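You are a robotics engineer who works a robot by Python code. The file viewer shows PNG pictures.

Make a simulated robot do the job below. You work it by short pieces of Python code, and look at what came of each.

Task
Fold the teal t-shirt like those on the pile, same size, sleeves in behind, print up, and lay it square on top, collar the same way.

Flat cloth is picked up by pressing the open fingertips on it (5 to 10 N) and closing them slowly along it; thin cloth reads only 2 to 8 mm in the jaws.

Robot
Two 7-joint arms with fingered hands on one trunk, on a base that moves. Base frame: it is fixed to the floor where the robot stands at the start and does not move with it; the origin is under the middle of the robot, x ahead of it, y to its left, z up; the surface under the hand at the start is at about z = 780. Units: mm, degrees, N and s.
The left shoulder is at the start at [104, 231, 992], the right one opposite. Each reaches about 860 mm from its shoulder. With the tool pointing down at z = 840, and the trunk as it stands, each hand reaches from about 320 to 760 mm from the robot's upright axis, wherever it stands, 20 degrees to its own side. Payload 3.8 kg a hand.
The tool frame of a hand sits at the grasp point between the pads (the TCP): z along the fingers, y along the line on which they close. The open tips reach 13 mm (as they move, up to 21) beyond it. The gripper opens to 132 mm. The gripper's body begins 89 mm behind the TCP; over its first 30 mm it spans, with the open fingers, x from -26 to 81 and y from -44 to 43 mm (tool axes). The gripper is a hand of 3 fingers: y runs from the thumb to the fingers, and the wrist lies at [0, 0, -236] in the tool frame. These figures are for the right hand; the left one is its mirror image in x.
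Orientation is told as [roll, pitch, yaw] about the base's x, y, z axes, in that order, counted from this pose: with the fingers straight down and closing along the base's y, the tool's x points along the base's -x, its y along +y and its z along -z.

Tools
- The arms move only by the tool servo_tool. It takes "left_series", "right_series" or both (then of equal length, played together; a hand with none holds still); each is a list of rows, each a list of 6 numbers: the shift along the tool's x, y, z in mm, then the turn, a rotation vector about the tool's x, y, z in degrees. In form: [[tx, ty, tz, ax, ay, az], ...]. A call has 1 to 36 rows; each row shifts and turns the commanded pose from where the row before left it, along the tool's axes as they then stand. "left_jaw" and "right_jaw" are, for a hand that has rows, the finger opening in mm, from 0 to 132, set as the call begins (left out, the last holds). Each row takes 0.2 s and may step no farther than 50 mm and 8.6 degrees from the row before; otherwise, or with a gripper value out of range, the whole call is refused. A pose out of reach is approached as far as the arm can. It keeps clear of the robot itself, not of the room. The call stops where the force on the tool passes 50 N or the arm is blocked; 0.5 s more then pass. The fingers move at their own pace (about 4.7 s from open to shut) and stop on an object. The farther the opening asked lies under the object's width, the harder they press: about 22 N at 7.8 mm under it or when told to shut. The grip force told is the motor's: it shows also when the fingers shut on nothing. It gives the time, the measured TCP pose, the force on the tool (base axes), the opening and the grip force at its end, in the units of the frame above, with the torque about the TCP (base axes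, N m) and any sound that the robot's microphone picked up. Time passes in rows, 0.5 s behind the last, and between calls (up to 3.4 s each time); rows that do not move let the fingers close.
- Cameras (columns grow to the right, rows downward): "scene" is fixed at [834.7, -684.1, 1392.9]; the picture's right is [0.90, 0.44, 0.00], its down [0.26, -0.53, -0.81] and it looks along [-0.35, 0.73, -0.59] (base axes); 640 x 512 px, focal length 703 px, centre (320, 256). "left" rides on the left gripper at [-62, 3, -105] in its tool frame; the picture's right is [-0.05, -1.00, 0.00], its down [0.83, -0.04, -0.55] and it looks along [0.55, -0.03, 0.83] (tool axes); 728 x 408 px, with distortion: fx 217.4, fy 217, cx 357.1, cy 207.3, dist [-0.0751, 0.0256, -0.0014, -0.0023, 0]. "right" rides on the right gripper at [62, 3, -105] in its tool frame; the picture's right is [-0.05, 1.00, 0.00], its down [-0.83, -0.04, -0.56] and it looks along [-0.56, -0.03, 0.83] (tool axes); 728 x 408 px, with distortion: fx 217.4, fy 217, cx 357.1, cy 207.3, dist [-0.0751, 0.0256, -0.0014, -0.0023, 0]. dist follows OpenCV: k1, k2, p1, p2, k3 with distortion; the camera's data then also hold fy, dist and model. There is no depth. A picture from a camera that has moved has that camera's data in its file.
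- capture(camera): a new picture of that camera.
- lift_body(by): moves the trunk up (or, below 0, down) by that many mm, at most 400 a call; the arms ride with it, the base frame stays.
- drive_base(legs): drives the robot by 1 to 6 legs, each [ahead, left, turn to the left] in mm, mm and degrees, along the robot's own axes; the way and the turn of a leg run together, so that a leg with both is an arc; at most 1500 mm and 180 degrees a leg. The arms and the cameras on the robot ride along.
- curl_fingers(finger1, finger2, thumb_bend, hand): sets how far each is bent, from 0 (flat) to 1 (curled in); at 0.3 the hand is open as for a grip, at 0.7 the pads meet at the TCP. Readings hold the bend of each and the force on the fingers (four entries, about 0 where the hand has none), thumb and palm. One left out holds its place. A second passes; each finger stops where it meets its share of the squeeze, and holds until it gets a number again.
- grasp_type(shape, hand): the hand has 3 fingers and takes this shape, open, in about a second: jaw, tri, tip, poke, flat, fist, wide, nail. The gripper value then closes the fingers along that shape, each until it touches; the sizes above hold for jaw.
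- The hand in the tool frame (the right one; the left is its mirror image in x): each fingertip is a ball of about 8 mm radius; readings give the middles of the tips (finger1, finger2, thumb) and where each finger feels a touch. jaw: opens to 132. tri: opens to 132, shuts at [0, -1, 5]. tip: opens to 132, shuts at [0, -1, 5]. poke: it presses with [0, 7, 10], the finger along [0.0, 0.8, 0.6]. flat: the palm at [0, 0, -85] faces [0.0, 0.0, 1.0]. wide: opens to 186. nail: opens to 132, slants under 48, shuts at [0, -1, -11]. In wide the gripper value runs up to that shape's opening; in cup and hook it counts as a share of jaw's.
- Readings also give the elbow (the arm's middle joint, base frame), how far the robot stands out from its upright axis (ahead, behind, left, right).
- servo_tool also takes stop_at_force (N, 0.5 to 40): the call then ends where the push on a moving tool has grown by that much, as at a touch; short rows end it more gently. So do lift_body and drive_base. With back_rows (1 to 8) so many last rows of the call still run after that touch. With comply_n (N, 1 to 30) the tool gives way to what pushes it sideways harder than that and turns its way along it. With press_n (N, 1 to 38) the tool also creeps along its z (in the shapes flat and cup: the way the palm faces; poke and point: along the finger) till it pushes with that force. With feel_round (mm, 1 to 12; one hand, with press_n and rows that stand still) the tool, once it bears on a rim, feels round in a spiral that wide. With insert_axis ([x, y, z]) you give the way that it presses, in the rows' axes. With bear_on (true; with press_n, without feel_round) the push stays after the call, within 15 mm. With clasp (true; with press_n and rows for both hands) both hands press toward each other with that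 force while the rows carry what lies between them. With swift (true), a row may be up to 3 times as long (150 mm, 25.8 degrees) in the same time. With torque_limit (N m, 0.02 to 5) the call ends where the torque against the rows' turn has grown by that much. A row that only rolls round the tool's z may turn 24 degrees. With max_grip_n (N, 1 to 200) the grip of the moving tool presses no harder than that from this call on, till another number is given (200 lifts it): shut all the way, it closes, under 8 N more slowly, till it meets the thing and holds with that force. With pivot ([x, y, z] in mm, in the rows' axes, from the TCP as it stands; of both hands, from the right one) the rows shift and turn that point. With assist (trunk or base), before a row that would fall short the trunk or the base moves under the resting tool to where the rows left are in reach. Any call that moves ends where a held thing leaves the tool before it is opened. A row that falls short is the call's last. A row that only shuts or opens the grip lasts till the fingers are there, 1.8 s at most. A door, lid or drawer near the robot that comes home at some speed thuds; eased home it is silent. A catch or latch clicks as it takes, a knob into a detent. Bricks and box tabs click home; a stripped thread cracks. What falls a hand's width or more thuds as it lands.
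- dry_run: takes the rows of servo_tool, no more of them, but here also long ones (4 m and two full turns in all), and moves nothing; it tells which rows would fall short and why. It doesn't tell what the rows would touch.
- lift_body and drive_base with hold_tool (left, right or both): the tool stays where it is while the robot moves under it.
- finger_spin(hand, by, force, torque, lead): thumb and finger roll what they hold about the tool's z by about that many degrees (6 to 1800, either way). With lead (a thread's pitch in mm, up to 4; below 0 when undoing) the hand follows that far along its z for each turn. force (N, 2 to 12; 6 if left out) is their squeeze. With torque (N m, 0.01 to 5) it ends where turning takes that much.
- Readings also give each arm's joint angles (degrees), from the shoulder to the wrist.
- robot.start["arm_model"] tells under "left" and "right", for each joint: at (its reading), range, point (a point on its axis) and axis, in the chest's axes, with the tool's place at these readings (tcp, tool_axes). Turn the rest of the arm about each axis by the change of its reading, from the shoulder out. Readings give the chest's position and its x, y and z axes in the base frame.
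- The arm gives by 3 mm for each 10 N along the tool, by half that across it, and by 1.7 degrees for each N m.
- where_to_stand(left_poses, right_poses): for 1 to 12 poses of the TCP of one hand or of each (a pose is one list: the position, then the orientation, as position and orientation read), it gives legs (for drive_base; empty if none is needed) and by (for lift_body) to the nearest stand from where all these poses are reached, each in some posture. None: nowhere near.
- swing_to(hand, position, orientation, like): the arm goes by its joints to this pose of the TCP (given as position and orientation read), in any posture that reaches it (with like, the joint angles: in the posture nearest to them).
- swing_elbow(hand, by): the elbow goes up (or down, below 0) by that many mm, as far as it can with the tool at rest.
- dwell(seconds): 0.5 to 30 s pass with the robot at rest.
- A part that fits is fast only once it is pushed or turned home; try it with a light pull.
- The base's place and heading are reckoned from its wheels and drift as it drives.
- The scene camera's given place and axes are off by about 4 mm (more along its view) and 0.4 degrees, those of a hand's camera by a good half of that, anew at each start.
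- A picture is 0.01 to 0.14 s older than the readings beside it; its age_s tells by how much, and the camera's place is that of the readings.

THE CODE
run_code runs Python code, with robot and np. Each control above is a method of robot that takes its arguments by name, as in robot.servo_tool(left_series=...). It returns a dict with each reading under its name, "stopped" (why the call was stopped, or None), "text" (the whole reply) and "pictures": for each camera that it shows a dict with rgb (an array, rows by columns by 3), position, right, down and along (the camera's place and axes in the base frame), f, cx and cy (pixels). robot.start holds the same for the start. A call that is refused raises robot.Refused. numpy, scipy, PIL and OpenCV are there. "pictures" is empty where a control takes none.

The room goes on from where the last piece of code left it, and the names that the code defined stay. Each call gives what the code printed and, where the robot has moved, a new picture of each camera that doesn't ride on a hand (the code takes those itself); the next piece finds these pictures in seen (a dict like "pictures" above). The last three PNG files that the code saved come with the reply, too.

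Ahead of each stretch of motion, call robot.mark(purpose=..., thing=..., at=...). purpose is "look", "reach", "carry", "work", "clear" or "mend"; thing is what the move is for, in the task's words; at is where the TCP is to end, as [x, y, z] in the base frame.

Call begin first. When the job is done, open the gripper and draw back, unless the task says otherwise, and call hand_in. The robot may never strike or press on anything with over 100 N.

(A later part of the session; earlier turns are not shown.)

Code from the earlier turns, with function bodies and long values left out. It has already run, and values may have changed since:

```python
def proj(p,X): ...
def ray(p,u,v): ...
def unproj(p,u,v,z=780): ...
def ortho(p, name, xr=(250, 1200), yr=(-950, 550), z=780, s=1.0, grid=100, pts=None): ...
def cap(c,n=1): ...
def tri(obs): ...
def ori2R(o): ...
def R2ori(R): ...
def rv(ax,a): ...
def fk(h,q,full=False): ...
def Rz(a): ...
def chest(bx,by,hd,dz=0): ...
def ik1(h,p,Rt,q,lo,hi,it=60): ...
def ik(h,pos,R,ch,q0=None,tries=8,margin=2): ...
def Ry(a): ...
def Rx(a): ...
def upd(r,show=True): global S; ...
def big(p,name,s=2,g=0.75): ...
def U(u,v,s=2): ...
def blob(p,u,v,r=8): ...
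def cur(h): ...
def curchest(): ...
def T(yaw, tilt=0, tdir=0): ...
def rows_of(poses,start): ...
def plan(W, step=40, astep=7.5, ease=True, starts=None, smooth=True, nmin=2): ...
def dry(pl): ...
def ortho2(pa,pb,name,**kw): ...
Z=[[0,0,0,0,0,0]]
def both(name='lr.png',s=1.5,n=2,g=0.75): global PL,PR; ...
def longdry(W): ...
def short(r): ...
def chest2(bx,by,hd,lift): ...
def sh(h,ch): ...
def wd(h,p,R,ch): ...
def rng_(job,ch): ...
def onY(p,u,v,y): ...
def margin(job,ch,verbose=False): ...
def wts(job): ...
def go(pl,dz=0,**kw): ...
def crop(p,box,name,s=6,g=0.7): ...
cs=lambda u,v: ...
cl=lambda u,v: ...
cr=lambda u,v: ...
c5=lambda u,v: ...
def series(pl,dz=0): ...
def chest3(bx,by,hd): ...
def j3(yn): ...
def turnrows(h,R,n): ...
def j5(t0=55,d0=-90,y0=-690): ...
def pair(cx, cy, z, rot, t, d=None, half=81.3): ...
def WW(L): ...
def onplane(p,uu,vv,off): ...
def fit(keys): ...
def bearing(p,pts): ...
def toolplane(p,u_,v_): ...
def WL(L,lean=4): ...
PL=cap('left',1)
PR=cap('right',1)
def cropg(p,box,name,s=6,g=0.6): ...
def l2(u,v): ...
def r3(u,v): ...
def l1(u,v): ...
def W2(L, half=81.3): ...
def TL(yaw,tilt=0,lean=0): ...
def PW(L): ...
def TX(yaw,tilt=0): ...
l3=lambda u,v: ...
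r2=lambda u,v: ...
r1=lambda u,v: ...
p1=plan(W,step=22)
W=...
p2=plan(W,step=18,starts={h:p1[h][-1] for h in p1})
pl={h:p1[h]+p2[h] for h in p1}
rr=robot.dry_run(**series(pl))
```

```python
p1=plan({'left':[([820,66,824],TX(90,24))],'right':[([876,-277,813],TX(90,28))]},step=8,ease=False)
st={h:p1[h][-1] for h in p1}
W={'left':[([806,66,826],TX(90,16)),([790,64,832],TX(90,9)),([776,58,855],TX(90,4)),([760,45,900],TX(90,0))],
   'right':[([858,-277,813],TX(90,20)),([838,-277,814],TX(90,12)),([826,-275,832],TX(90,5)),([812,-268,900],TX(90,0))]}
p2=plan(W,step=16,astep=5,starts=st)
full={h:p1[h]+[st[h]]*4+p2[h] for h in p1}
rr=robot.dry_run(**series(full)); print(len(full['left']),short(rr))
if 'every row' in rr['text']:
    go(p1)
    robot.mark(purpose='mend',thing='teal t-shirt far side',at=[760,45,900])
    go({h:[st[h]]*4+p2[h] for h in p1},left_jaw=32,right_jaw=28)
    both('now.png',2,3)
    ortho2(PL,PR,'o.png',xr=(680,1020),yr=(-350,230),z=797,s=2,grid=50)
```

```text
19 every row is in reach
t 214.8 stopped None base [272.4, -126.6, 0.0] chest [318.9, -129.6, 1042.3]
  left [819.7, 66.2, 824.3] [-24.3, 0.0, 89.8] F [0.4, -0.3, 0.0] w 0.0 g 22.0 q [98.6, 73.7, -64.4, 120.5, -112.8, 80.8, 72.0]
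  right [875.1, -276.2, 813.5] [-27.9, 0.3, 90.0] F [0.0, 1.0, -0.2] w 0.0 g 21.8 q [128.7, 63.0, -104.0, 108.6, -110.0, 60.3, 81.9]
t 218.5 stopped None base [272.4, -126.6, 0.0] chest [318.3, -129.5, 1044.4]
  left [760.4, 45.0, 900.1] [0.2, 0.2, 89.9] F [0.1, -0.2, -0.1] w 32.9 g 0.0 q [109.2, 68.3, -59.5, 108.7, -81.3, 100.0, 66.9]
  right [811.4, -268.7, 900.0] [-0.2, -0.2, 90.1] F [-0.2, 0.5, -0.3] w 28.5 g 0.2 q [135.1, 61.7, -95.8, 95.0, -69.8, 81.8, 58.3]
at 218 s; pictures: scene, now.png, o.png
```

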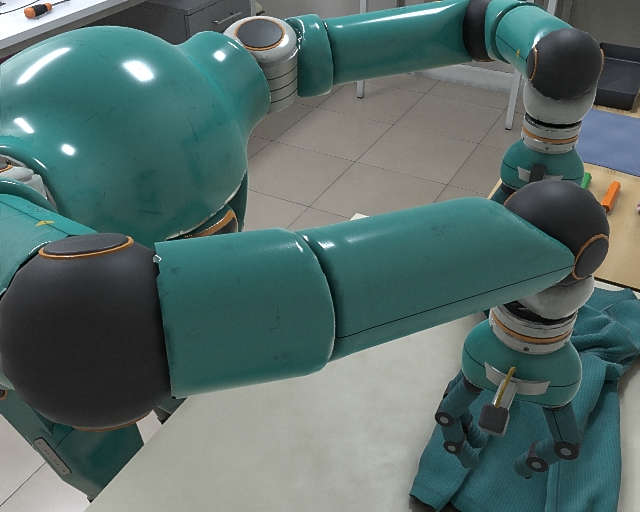

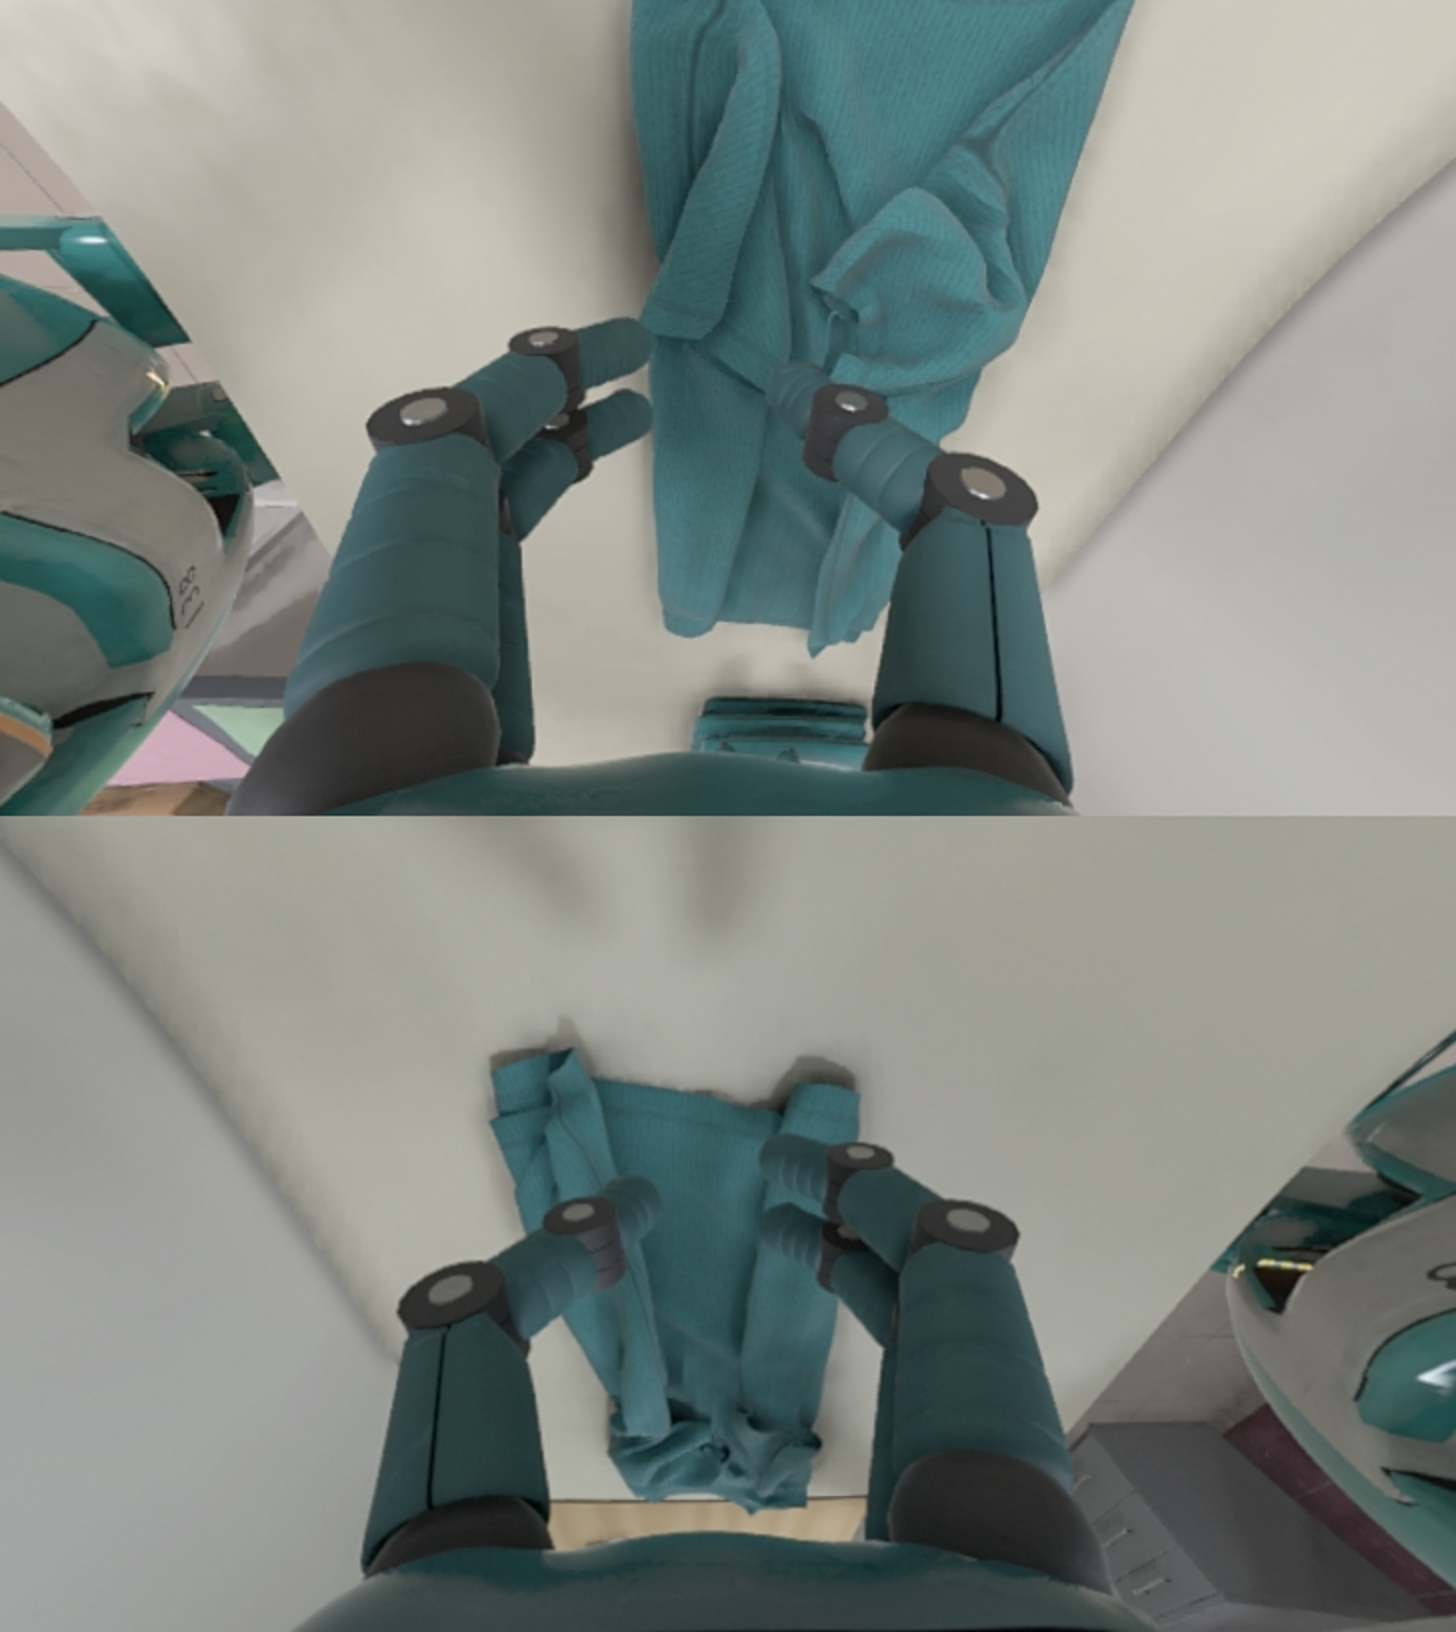

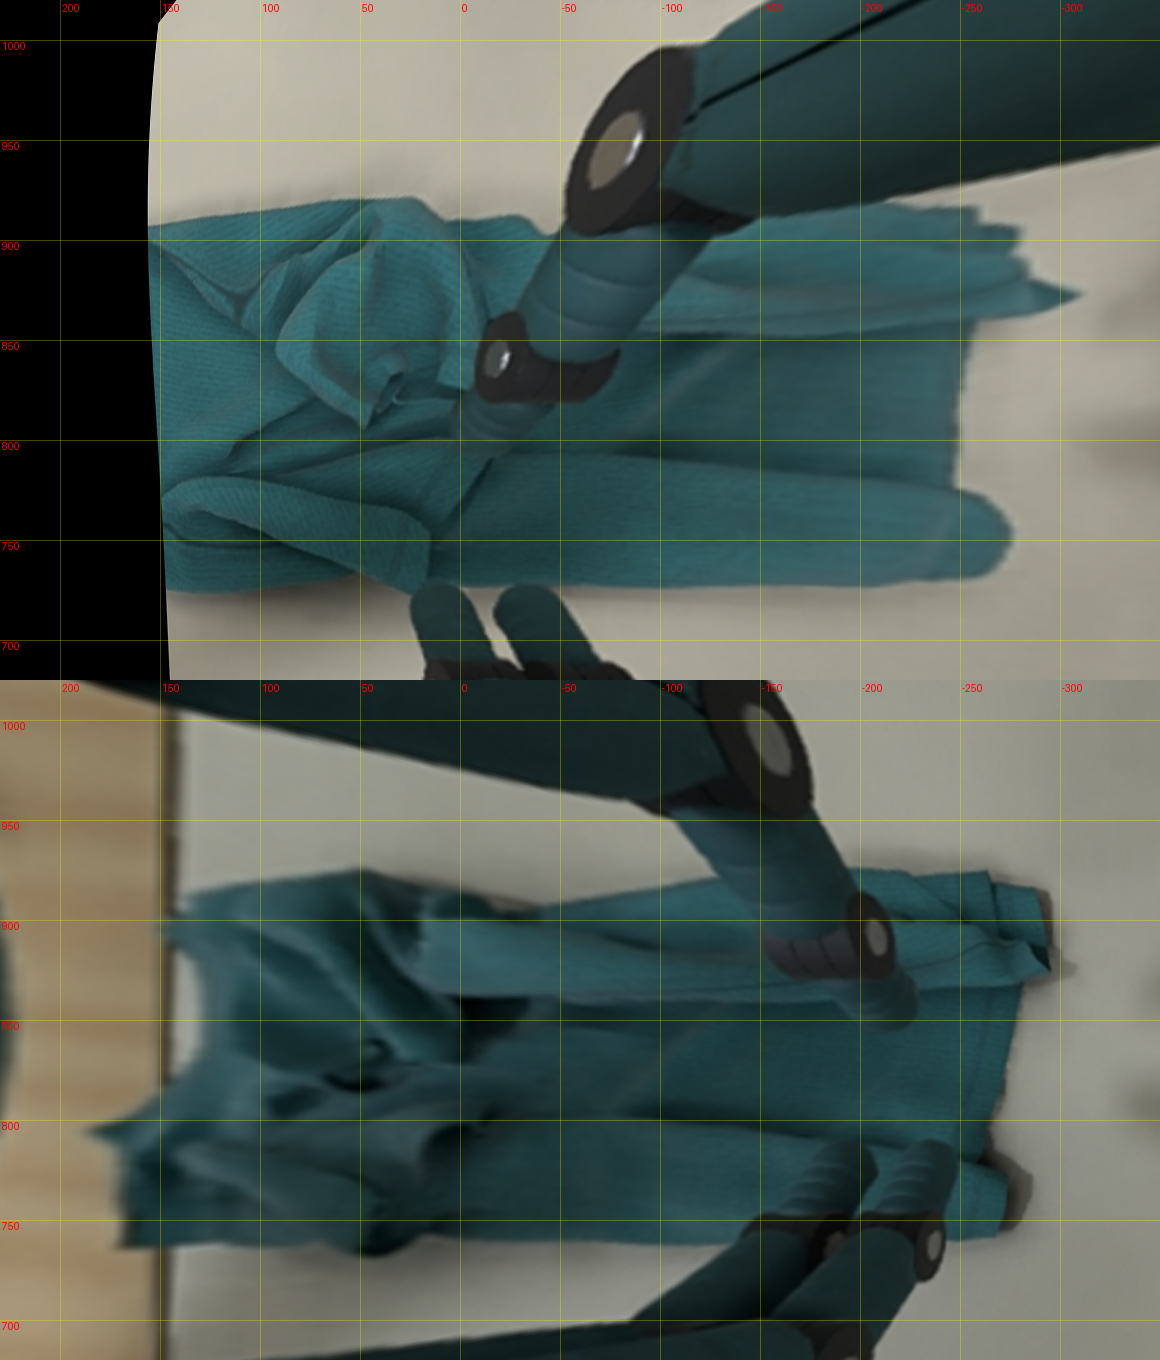

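```python
PLm,PRm=cap('left',5),cap('right',5)
cropg(PLm,(300,0,580,230),'c1.png',5,0.7)
cropg(PRm,(290,270,430,360),'c2.png',10,0.55)
cropg(PRm,(230,90,450,230),'c3.png',6,0.6)
print(PLm['position'],PRm['position'])
```

```text
[ 757.4  107.6 1004.9] [ 807.6 -331.  1004.7]
at 218 s; pictures: c1.png, c2.png, c3.png
```

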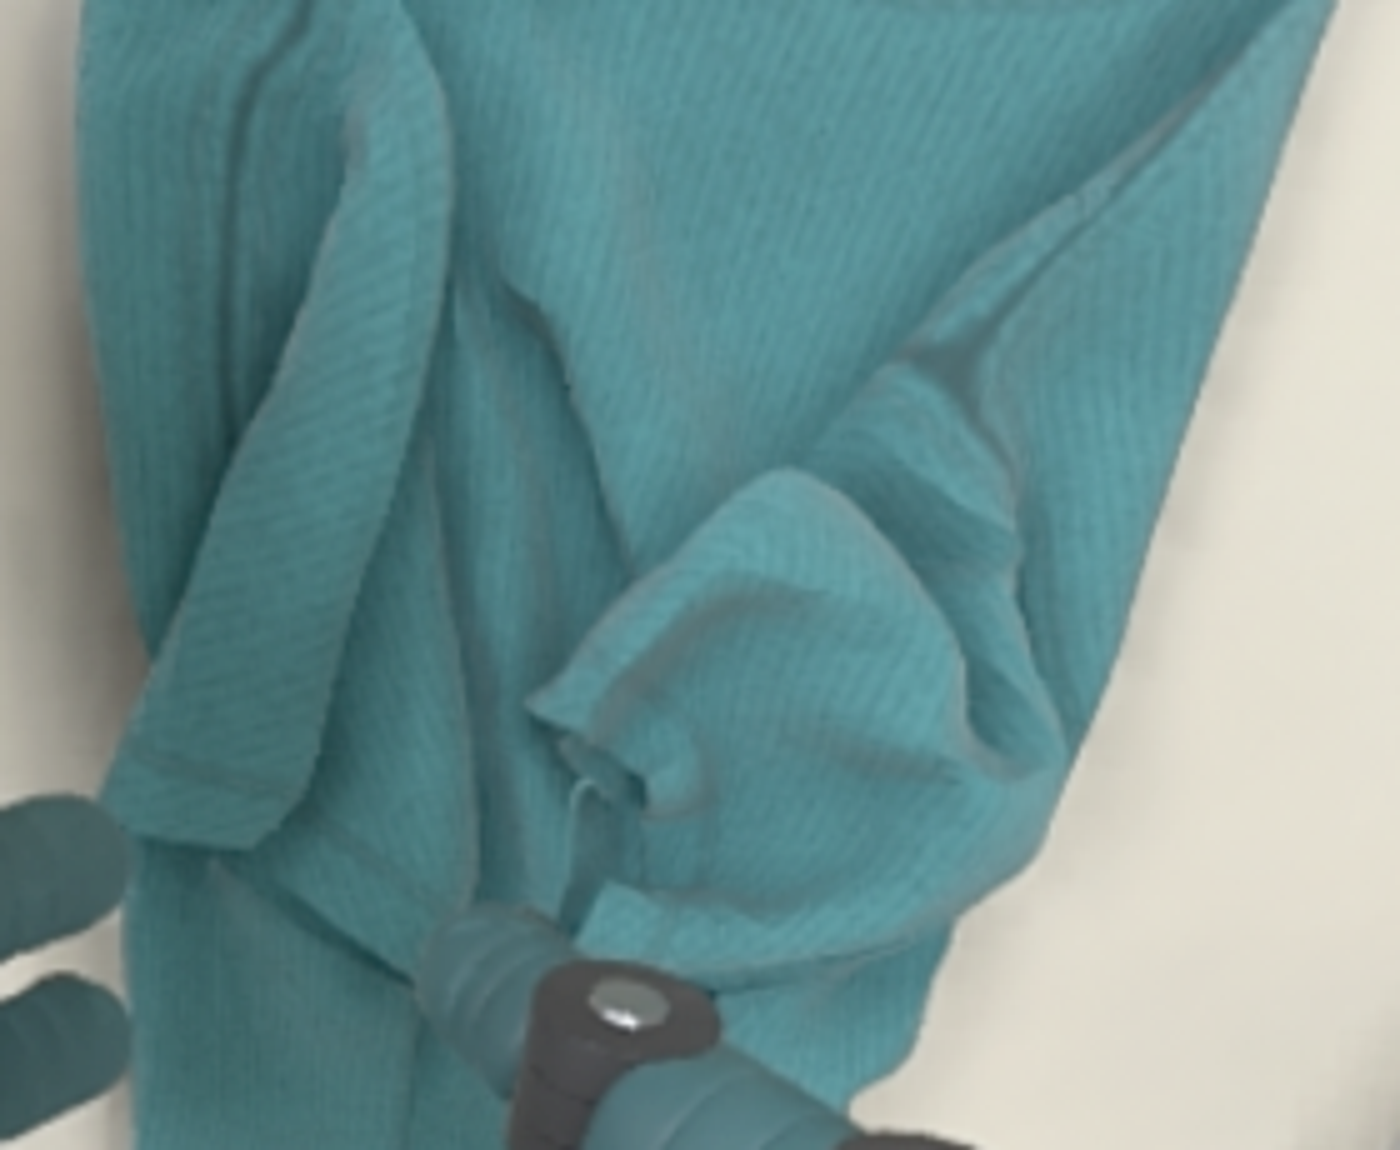

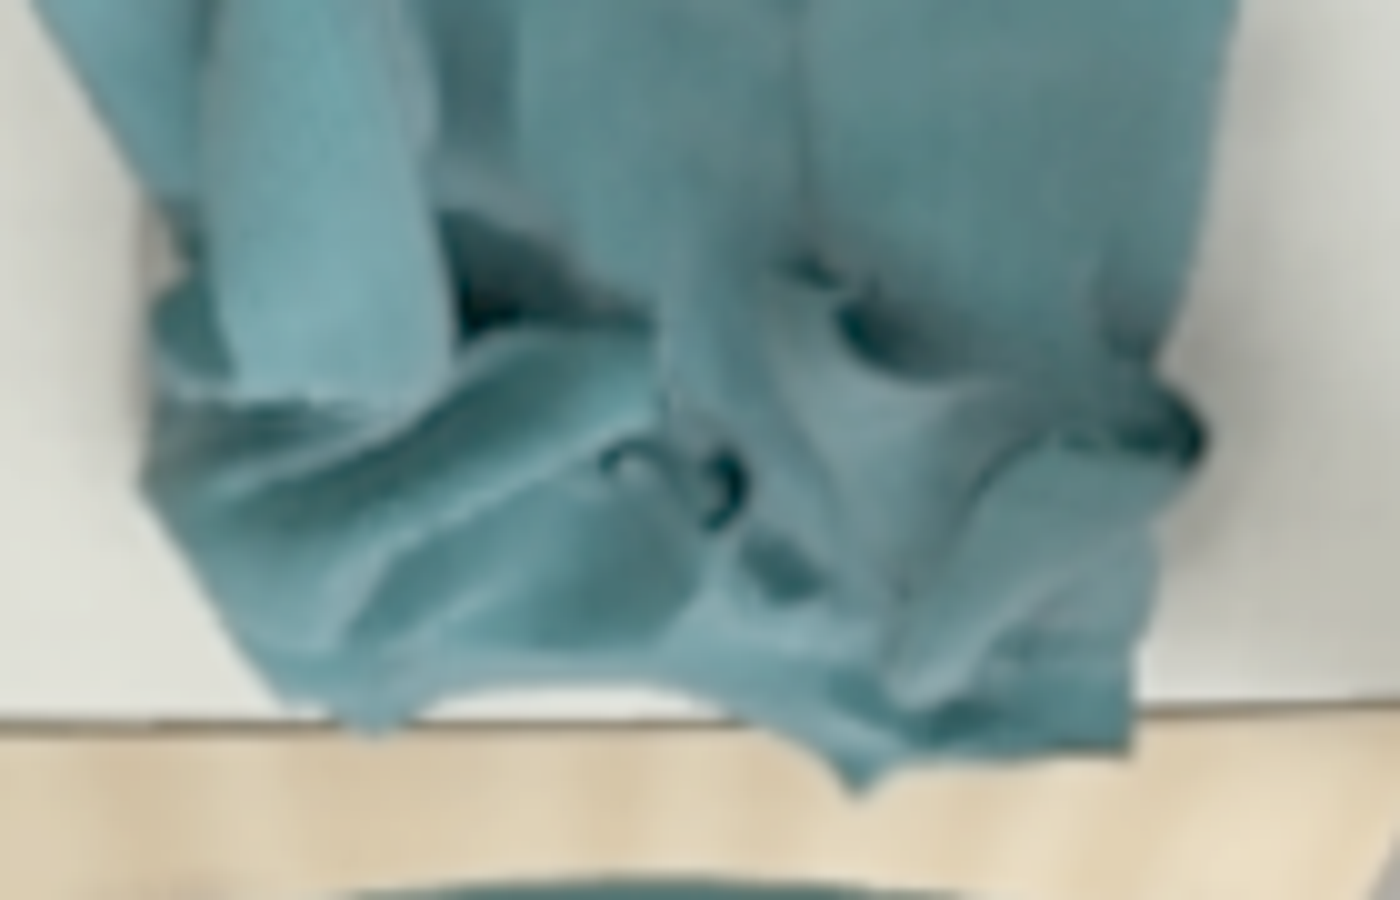

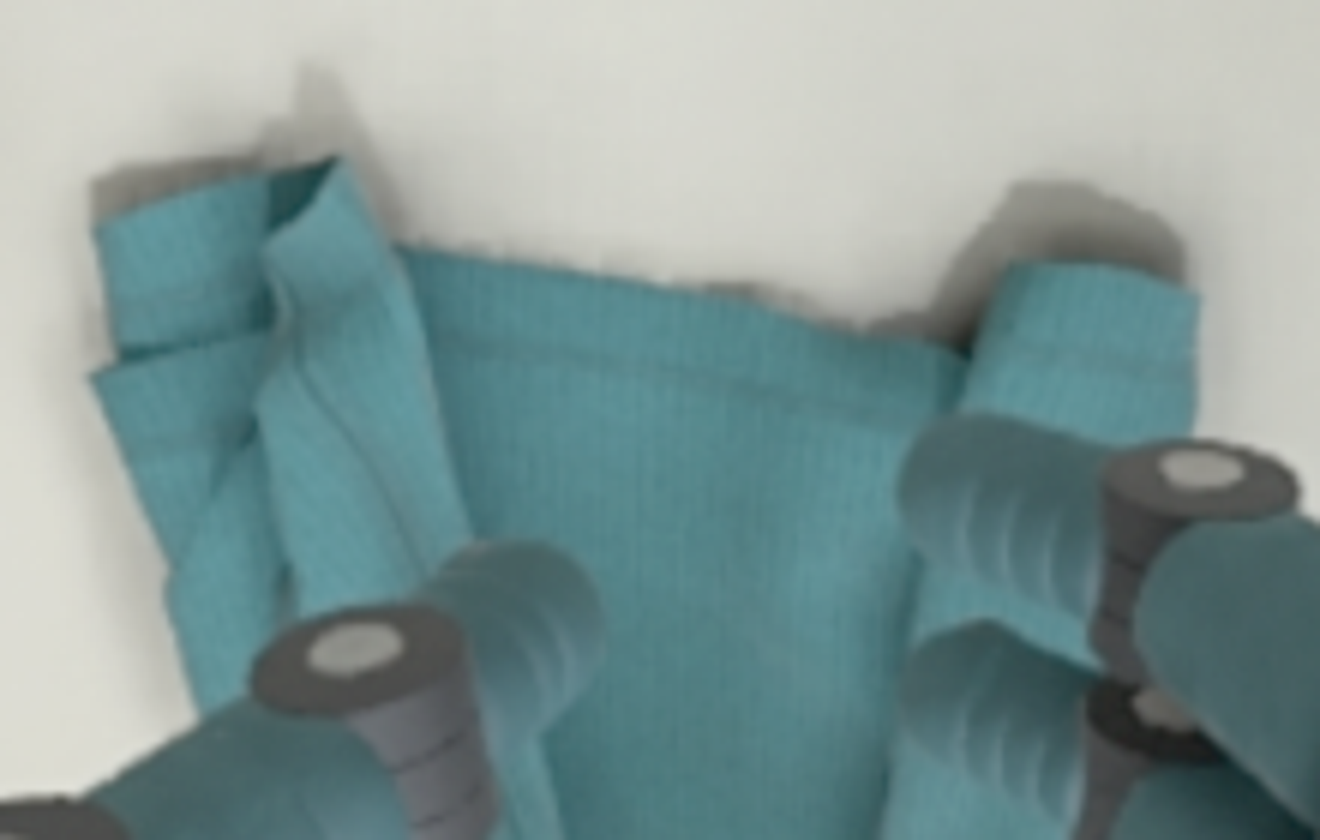

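```python
PR2=dict(PRm); PR2['position']=PRm['position']-np.array([7,-8,4.])
l1=lambda u,v:(300+(u+.5)/5-.5,(v+.5)/5-.5)
r2=lambda u,v:(290+(u+.5)/10-.5,270+(v+.5)/10-.5)
r3=lambda u,v:(230+(u+.5)/6-.5,90+(v+.5)/6-.5)
for n,a,b in [('near cuff outer',l1(105,810),r2(1205,440)),('near cuff inner',l1(262,848),r2(1050,435)),('near sleeve bend',l1(440,90),r2(905,690)),
              ('far cuff top',l1(528,706),r2(735,505)),('far cuff low',l1(580,945),r2(657,330)),('far sleeve hump',l1(790,470),r2(560,635)),('far sleeve side',l1(1040,850),r2(145,485)),
              ('far hem tip',U(815,656),r3(340,158)),('near hem',U(688,637),r3(1100,265))]:
    print(n,tri([(PLm,*a),(PR2,*b)]))
for n,b,z in [('hem far body',(400,243),788),('hem near body',(960,348),792),('far back corner',(97,228),797),('far front corner',(92,377),797),('near corner',(1200,296),800),('near flap in',(1010,265),803)]:
    print(n,unproj(PRm,*r3(*b),z).round(0))
for n,b in [('near tip',(860,798)),('far tip',(372,742)),('near sh',(1133,757)),('far sh',(283,705)),('neck',(590,685))]:
    print(n,[unproj(PRm,*r2(*b),z).round(0) for z in (786,792,798)])
```

```text
near cuff outer (array([728. ,  26.4, 806.3]), [2.3, 2.3])
near cuff inner (array([756.5,  20.1, 807.5]), [0.2, 0.2])
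near sleeve bend (array([778.2, 140.3, 794. ]), [0.5, 0.5])
far cuff top (array([807.4,  49.2, 801.7]), [2.1, 2.1])
far cuff low (array([822.8,  -1.8, 800.5]), [2.5, 2.5])
far sleeve hump (array([843.4,  92.7, 803.4]), [0.3, 0.3])
far sleeve side (array([910.4,  29.6, 808.5]), [1.8, 1.8])
far hem tip (array([ 866.7, -288.3,  804.8]), [2.8, 2.8])
near hem (array([ 752.7, -267. ,  801.2]), [0.4, 0.4])
hem far body [ 871. -279.  788.]
hem near body [ 779. -258.  792.]
far back corner [ 915. -287.  797.]
far front corner [ 924. -263.  797.]
near corner [ 743. -268.  800.]
near flap in [ 773. -275.  803.]
near tip [array([793., 213., 786.]), array([793., 198., 792.]), array([794., 183., 798.])]
far tip [array([901., 179., 786.]), array([899., 165., 792.]), array([896., 151., 798.])]
near sh [array([731., 196., 786.]), array([734., 182., 792.]), array([736., 167., 798.])]
far sh [array([918., 160., 786.]), array([915., 147., 792.]), array([912., 133., 798.])]
neck [array([851., 153., 786.]), array([850., 140., 792.]), array([848., 126., 798.])]
at 218 s; pictures: none, as the robot has not moved
```

```python
for ln,tl in ((6,0),(9,0),(12,2),(14,4)):
    W={'left':[([830,-50,905],TL(55,0,ln*.5)),([885,-170,895],TL(20,tl,ln)),([890,-250,850],TL(-3,tl,ln))],
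       'right':[([775,-275,900],TL(120,0,ln*.3)),([748,-262,885],TL(155,0,ln*.6)),([748,-249,853],TL(177,0,ln*.7))]}
    pl=plan(W,step=36,astep=7.5)
    full={'left':pl['left']+[(np.array([893,-250,823.]),TL(-3,tl,ln)),(np.array([893,-250,793.]),TL(-3,tl,ln))],'right':pl['right']+[(np.array([752,-247,826.]),TL(177,0,ln*.7)),(np.array([752,-247,796.]),TL(177,0,ln*.7))]}
    rr=robot.dry_run(**series(full)); print(ln,len(pl['left']),short(rr))
    if 'every row' in rr['text']: break
```

```text
6 15 every row is in reach
at 218 s; pictures: scene
```

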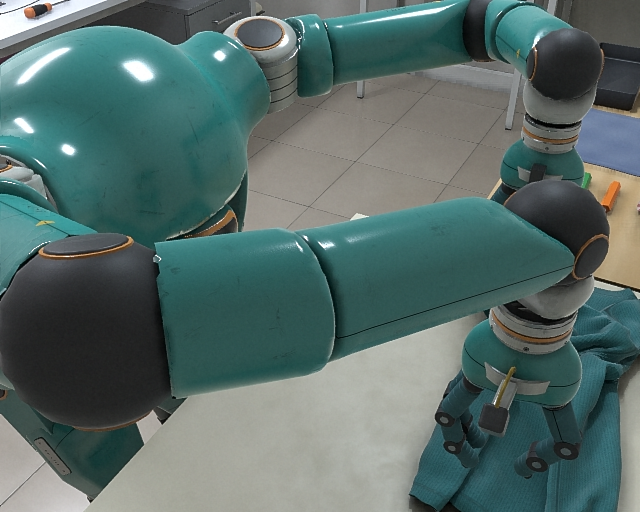

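```python
robot.mark(purpose='reach',thing='teal t-shirt hem',at=[893,-250,798])
go(pl,left_jaw=40,right_jaw=32)
both('now.png',2,3)
ortho2(PL,PR,'o.png',xr=(680,1000),yr=(-460,-60),z=795,s=2.4,grid=25)
```

```text
t 221.9 stopped None base [272.5, -126.6, 0.0] chest [318.3, -129.6, 1044.9]
  left [891.8, -249.2, 848.8] [0.6, -6.0, -3.1] F [0.0, 0.0, 0.0] w 40.0 g 0.0 q [125.7, 5.9, -70.7, 29.6, -97.0, 89.9, -42.6]
  right [748.1, -248.9, 852.4] [-0.2, 4.2, 177.0] F [-0.4, 0.6, -0.1] w 32.2 g 0.0 q [129.4, 64.3, -92.3, 114.8, -81.2, 76.5, -10.4]
at 222 s; pictures: scene, now.png, o.png
```

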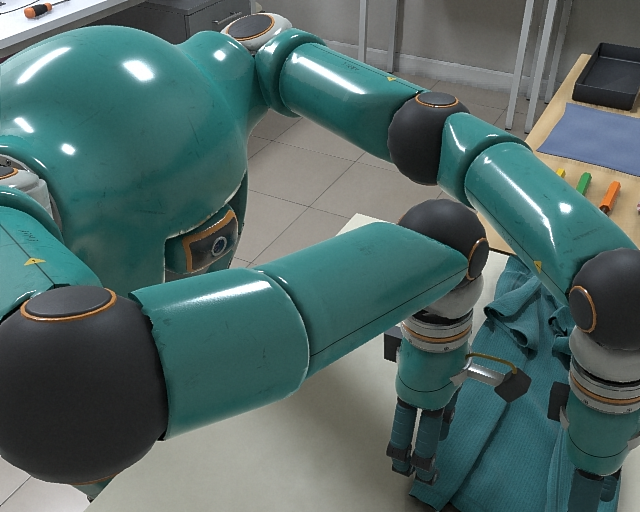

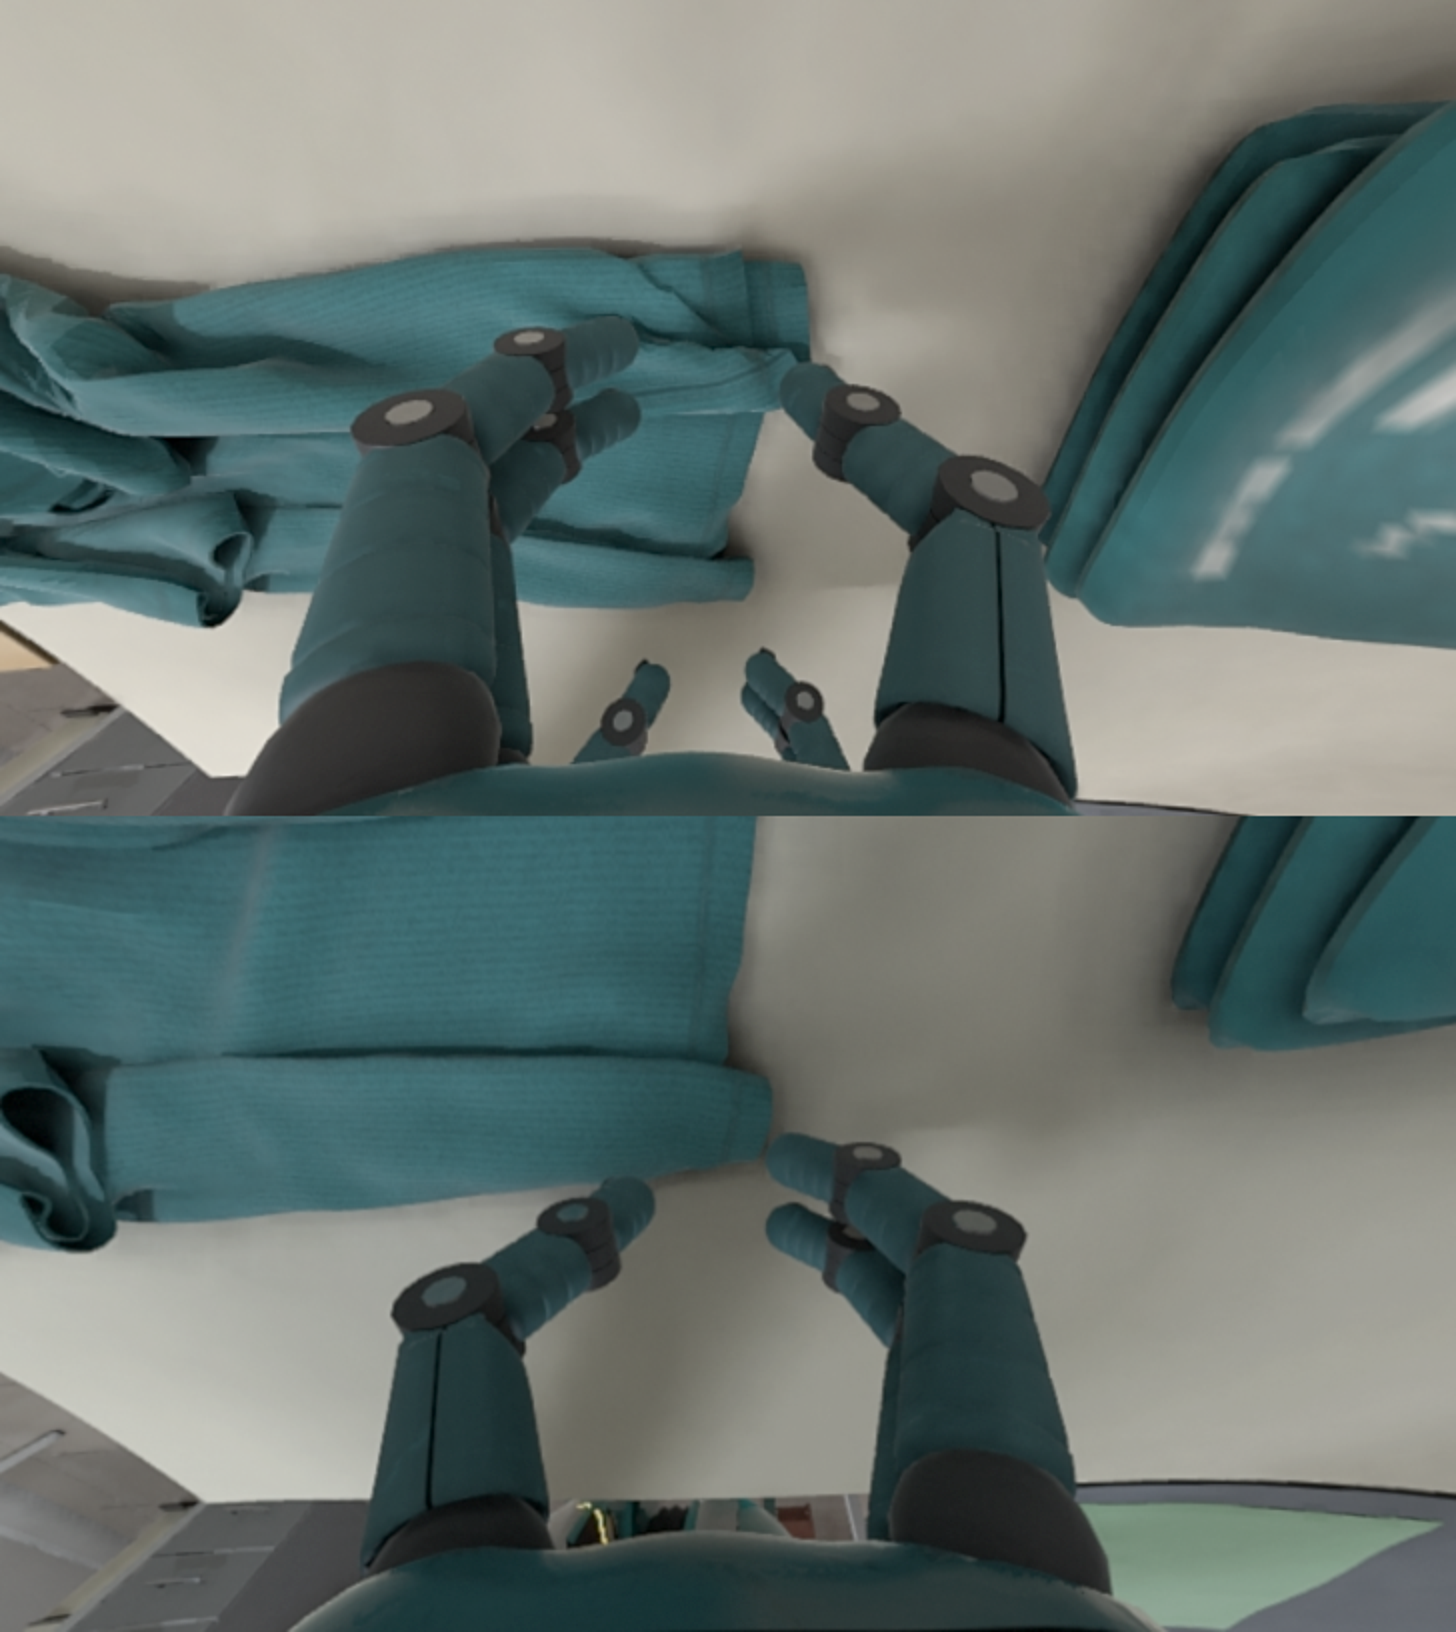

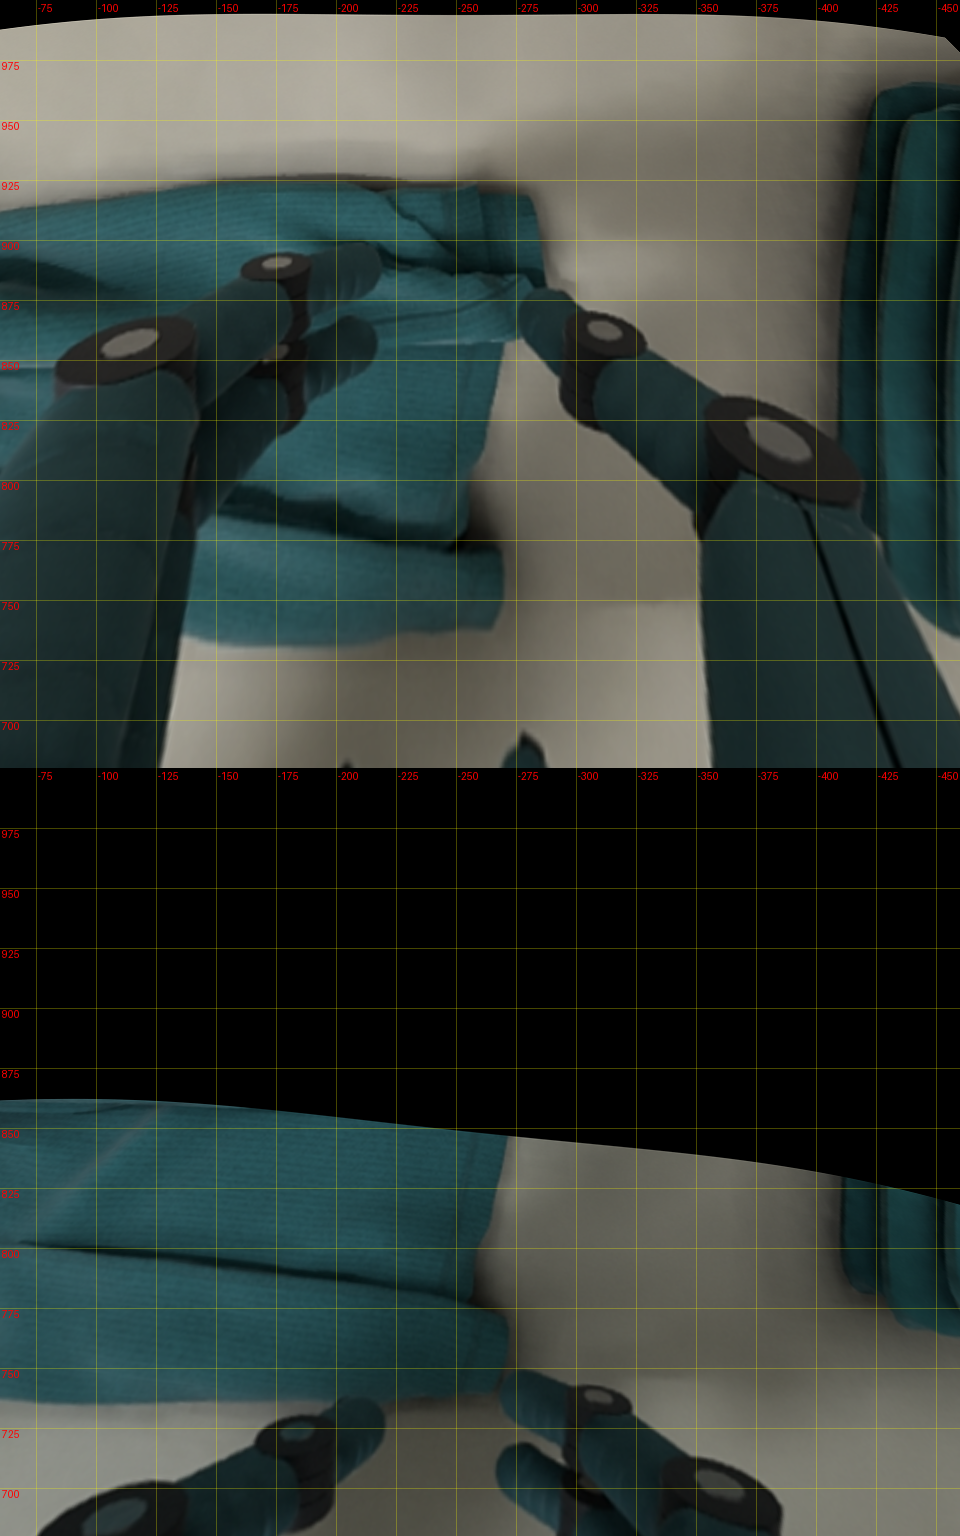

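```python
pl=plan({'left':[([897,-253,809],TL(-3,0,6))],'right':[([756,-247,812],TL(177,0,4))]},step=16,ease=False)
go(pl)
upd(robot.servo_tool(left_series=Z*5,right_series=Z*5,press_n=8))
both('a.png',s=1.5,n=1)
robot.mark(purpose='work',thing='teal t-shirt hem',at=[897,-236,798])
upd(robot.servo_tool(left_series=[[0,2.6,0,0,0,0]]*7+Z*2,right_series=[[0,-2.0,0,0,0,0]]*7+Z*2,press_n=8,left_jaw=0,right_jaw=0))
both('now.png',2,2)
```

```text
t 223.0 stopped None base [272.4, -126.6, 0.0] chest [318.3, -129.5, 1044.9]
  left [896.8, -252.9, 809.1] [0.1, -6.1, -2.9] F [-0.1, -0.1, 0.3] w 40.0 g 0.0 q [123.0, 2.6, -71.9, 24.3, -97.8, 85.7, -45.0]
  right [755.9, -246.9, 811.8] [-0.2, 4.2, 176.9] F [-0.2, 0.7, 0.0] w 32.2 g 0.1 q [125.1, 62.0, -93.9, 113.2, -85.9, 73.3, -9.8]
t 224.4 stopped None base [272.4, -126.6, 0.0] chest [317.3, -129.4, 1045.2]
  left [897.3, -253.3, 798.0] [0.3, -6.3, -2.9] F [-0.2, 0.2, 6.1] w 40.3 g 0.1 q [122.3, 1.0, -72.3, 21.5, -98.1, 84.5, -46.3]
  right [757.4, -246.1, 799.2] [-0.5, 4.1, 176.9] F [-0.2, 0.4, 7.6] w 31.9 g 0.1 q [123.6, 61.3, -94.3, 112.5, -87.2, 72.1, -9.9]
t 226.7 stopped None base [272.4, -126.6, 0.0] chest [317.3, -129.3, 1045.0]
  left [898.7, -234.8, 798.4] [0.2, -6.2, -3.0] F [-0.8, 0.0, 7.5] w 0.0 g 22.0 q [120.3, 7.9, -72.6, 33.4, -98.4, 85.3, -41.7]
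  right [757.7, -232.1, 799.3] [-0.5, 4.2, 176.9] F [0.1, 0.8, 6.9] w 3.1 g 22.0 q [123.7, 59.0, -93.8, 111.4, -87.2, 72.5, -8.6]
at 227 s; pictures: scene, a.png, now.png
```

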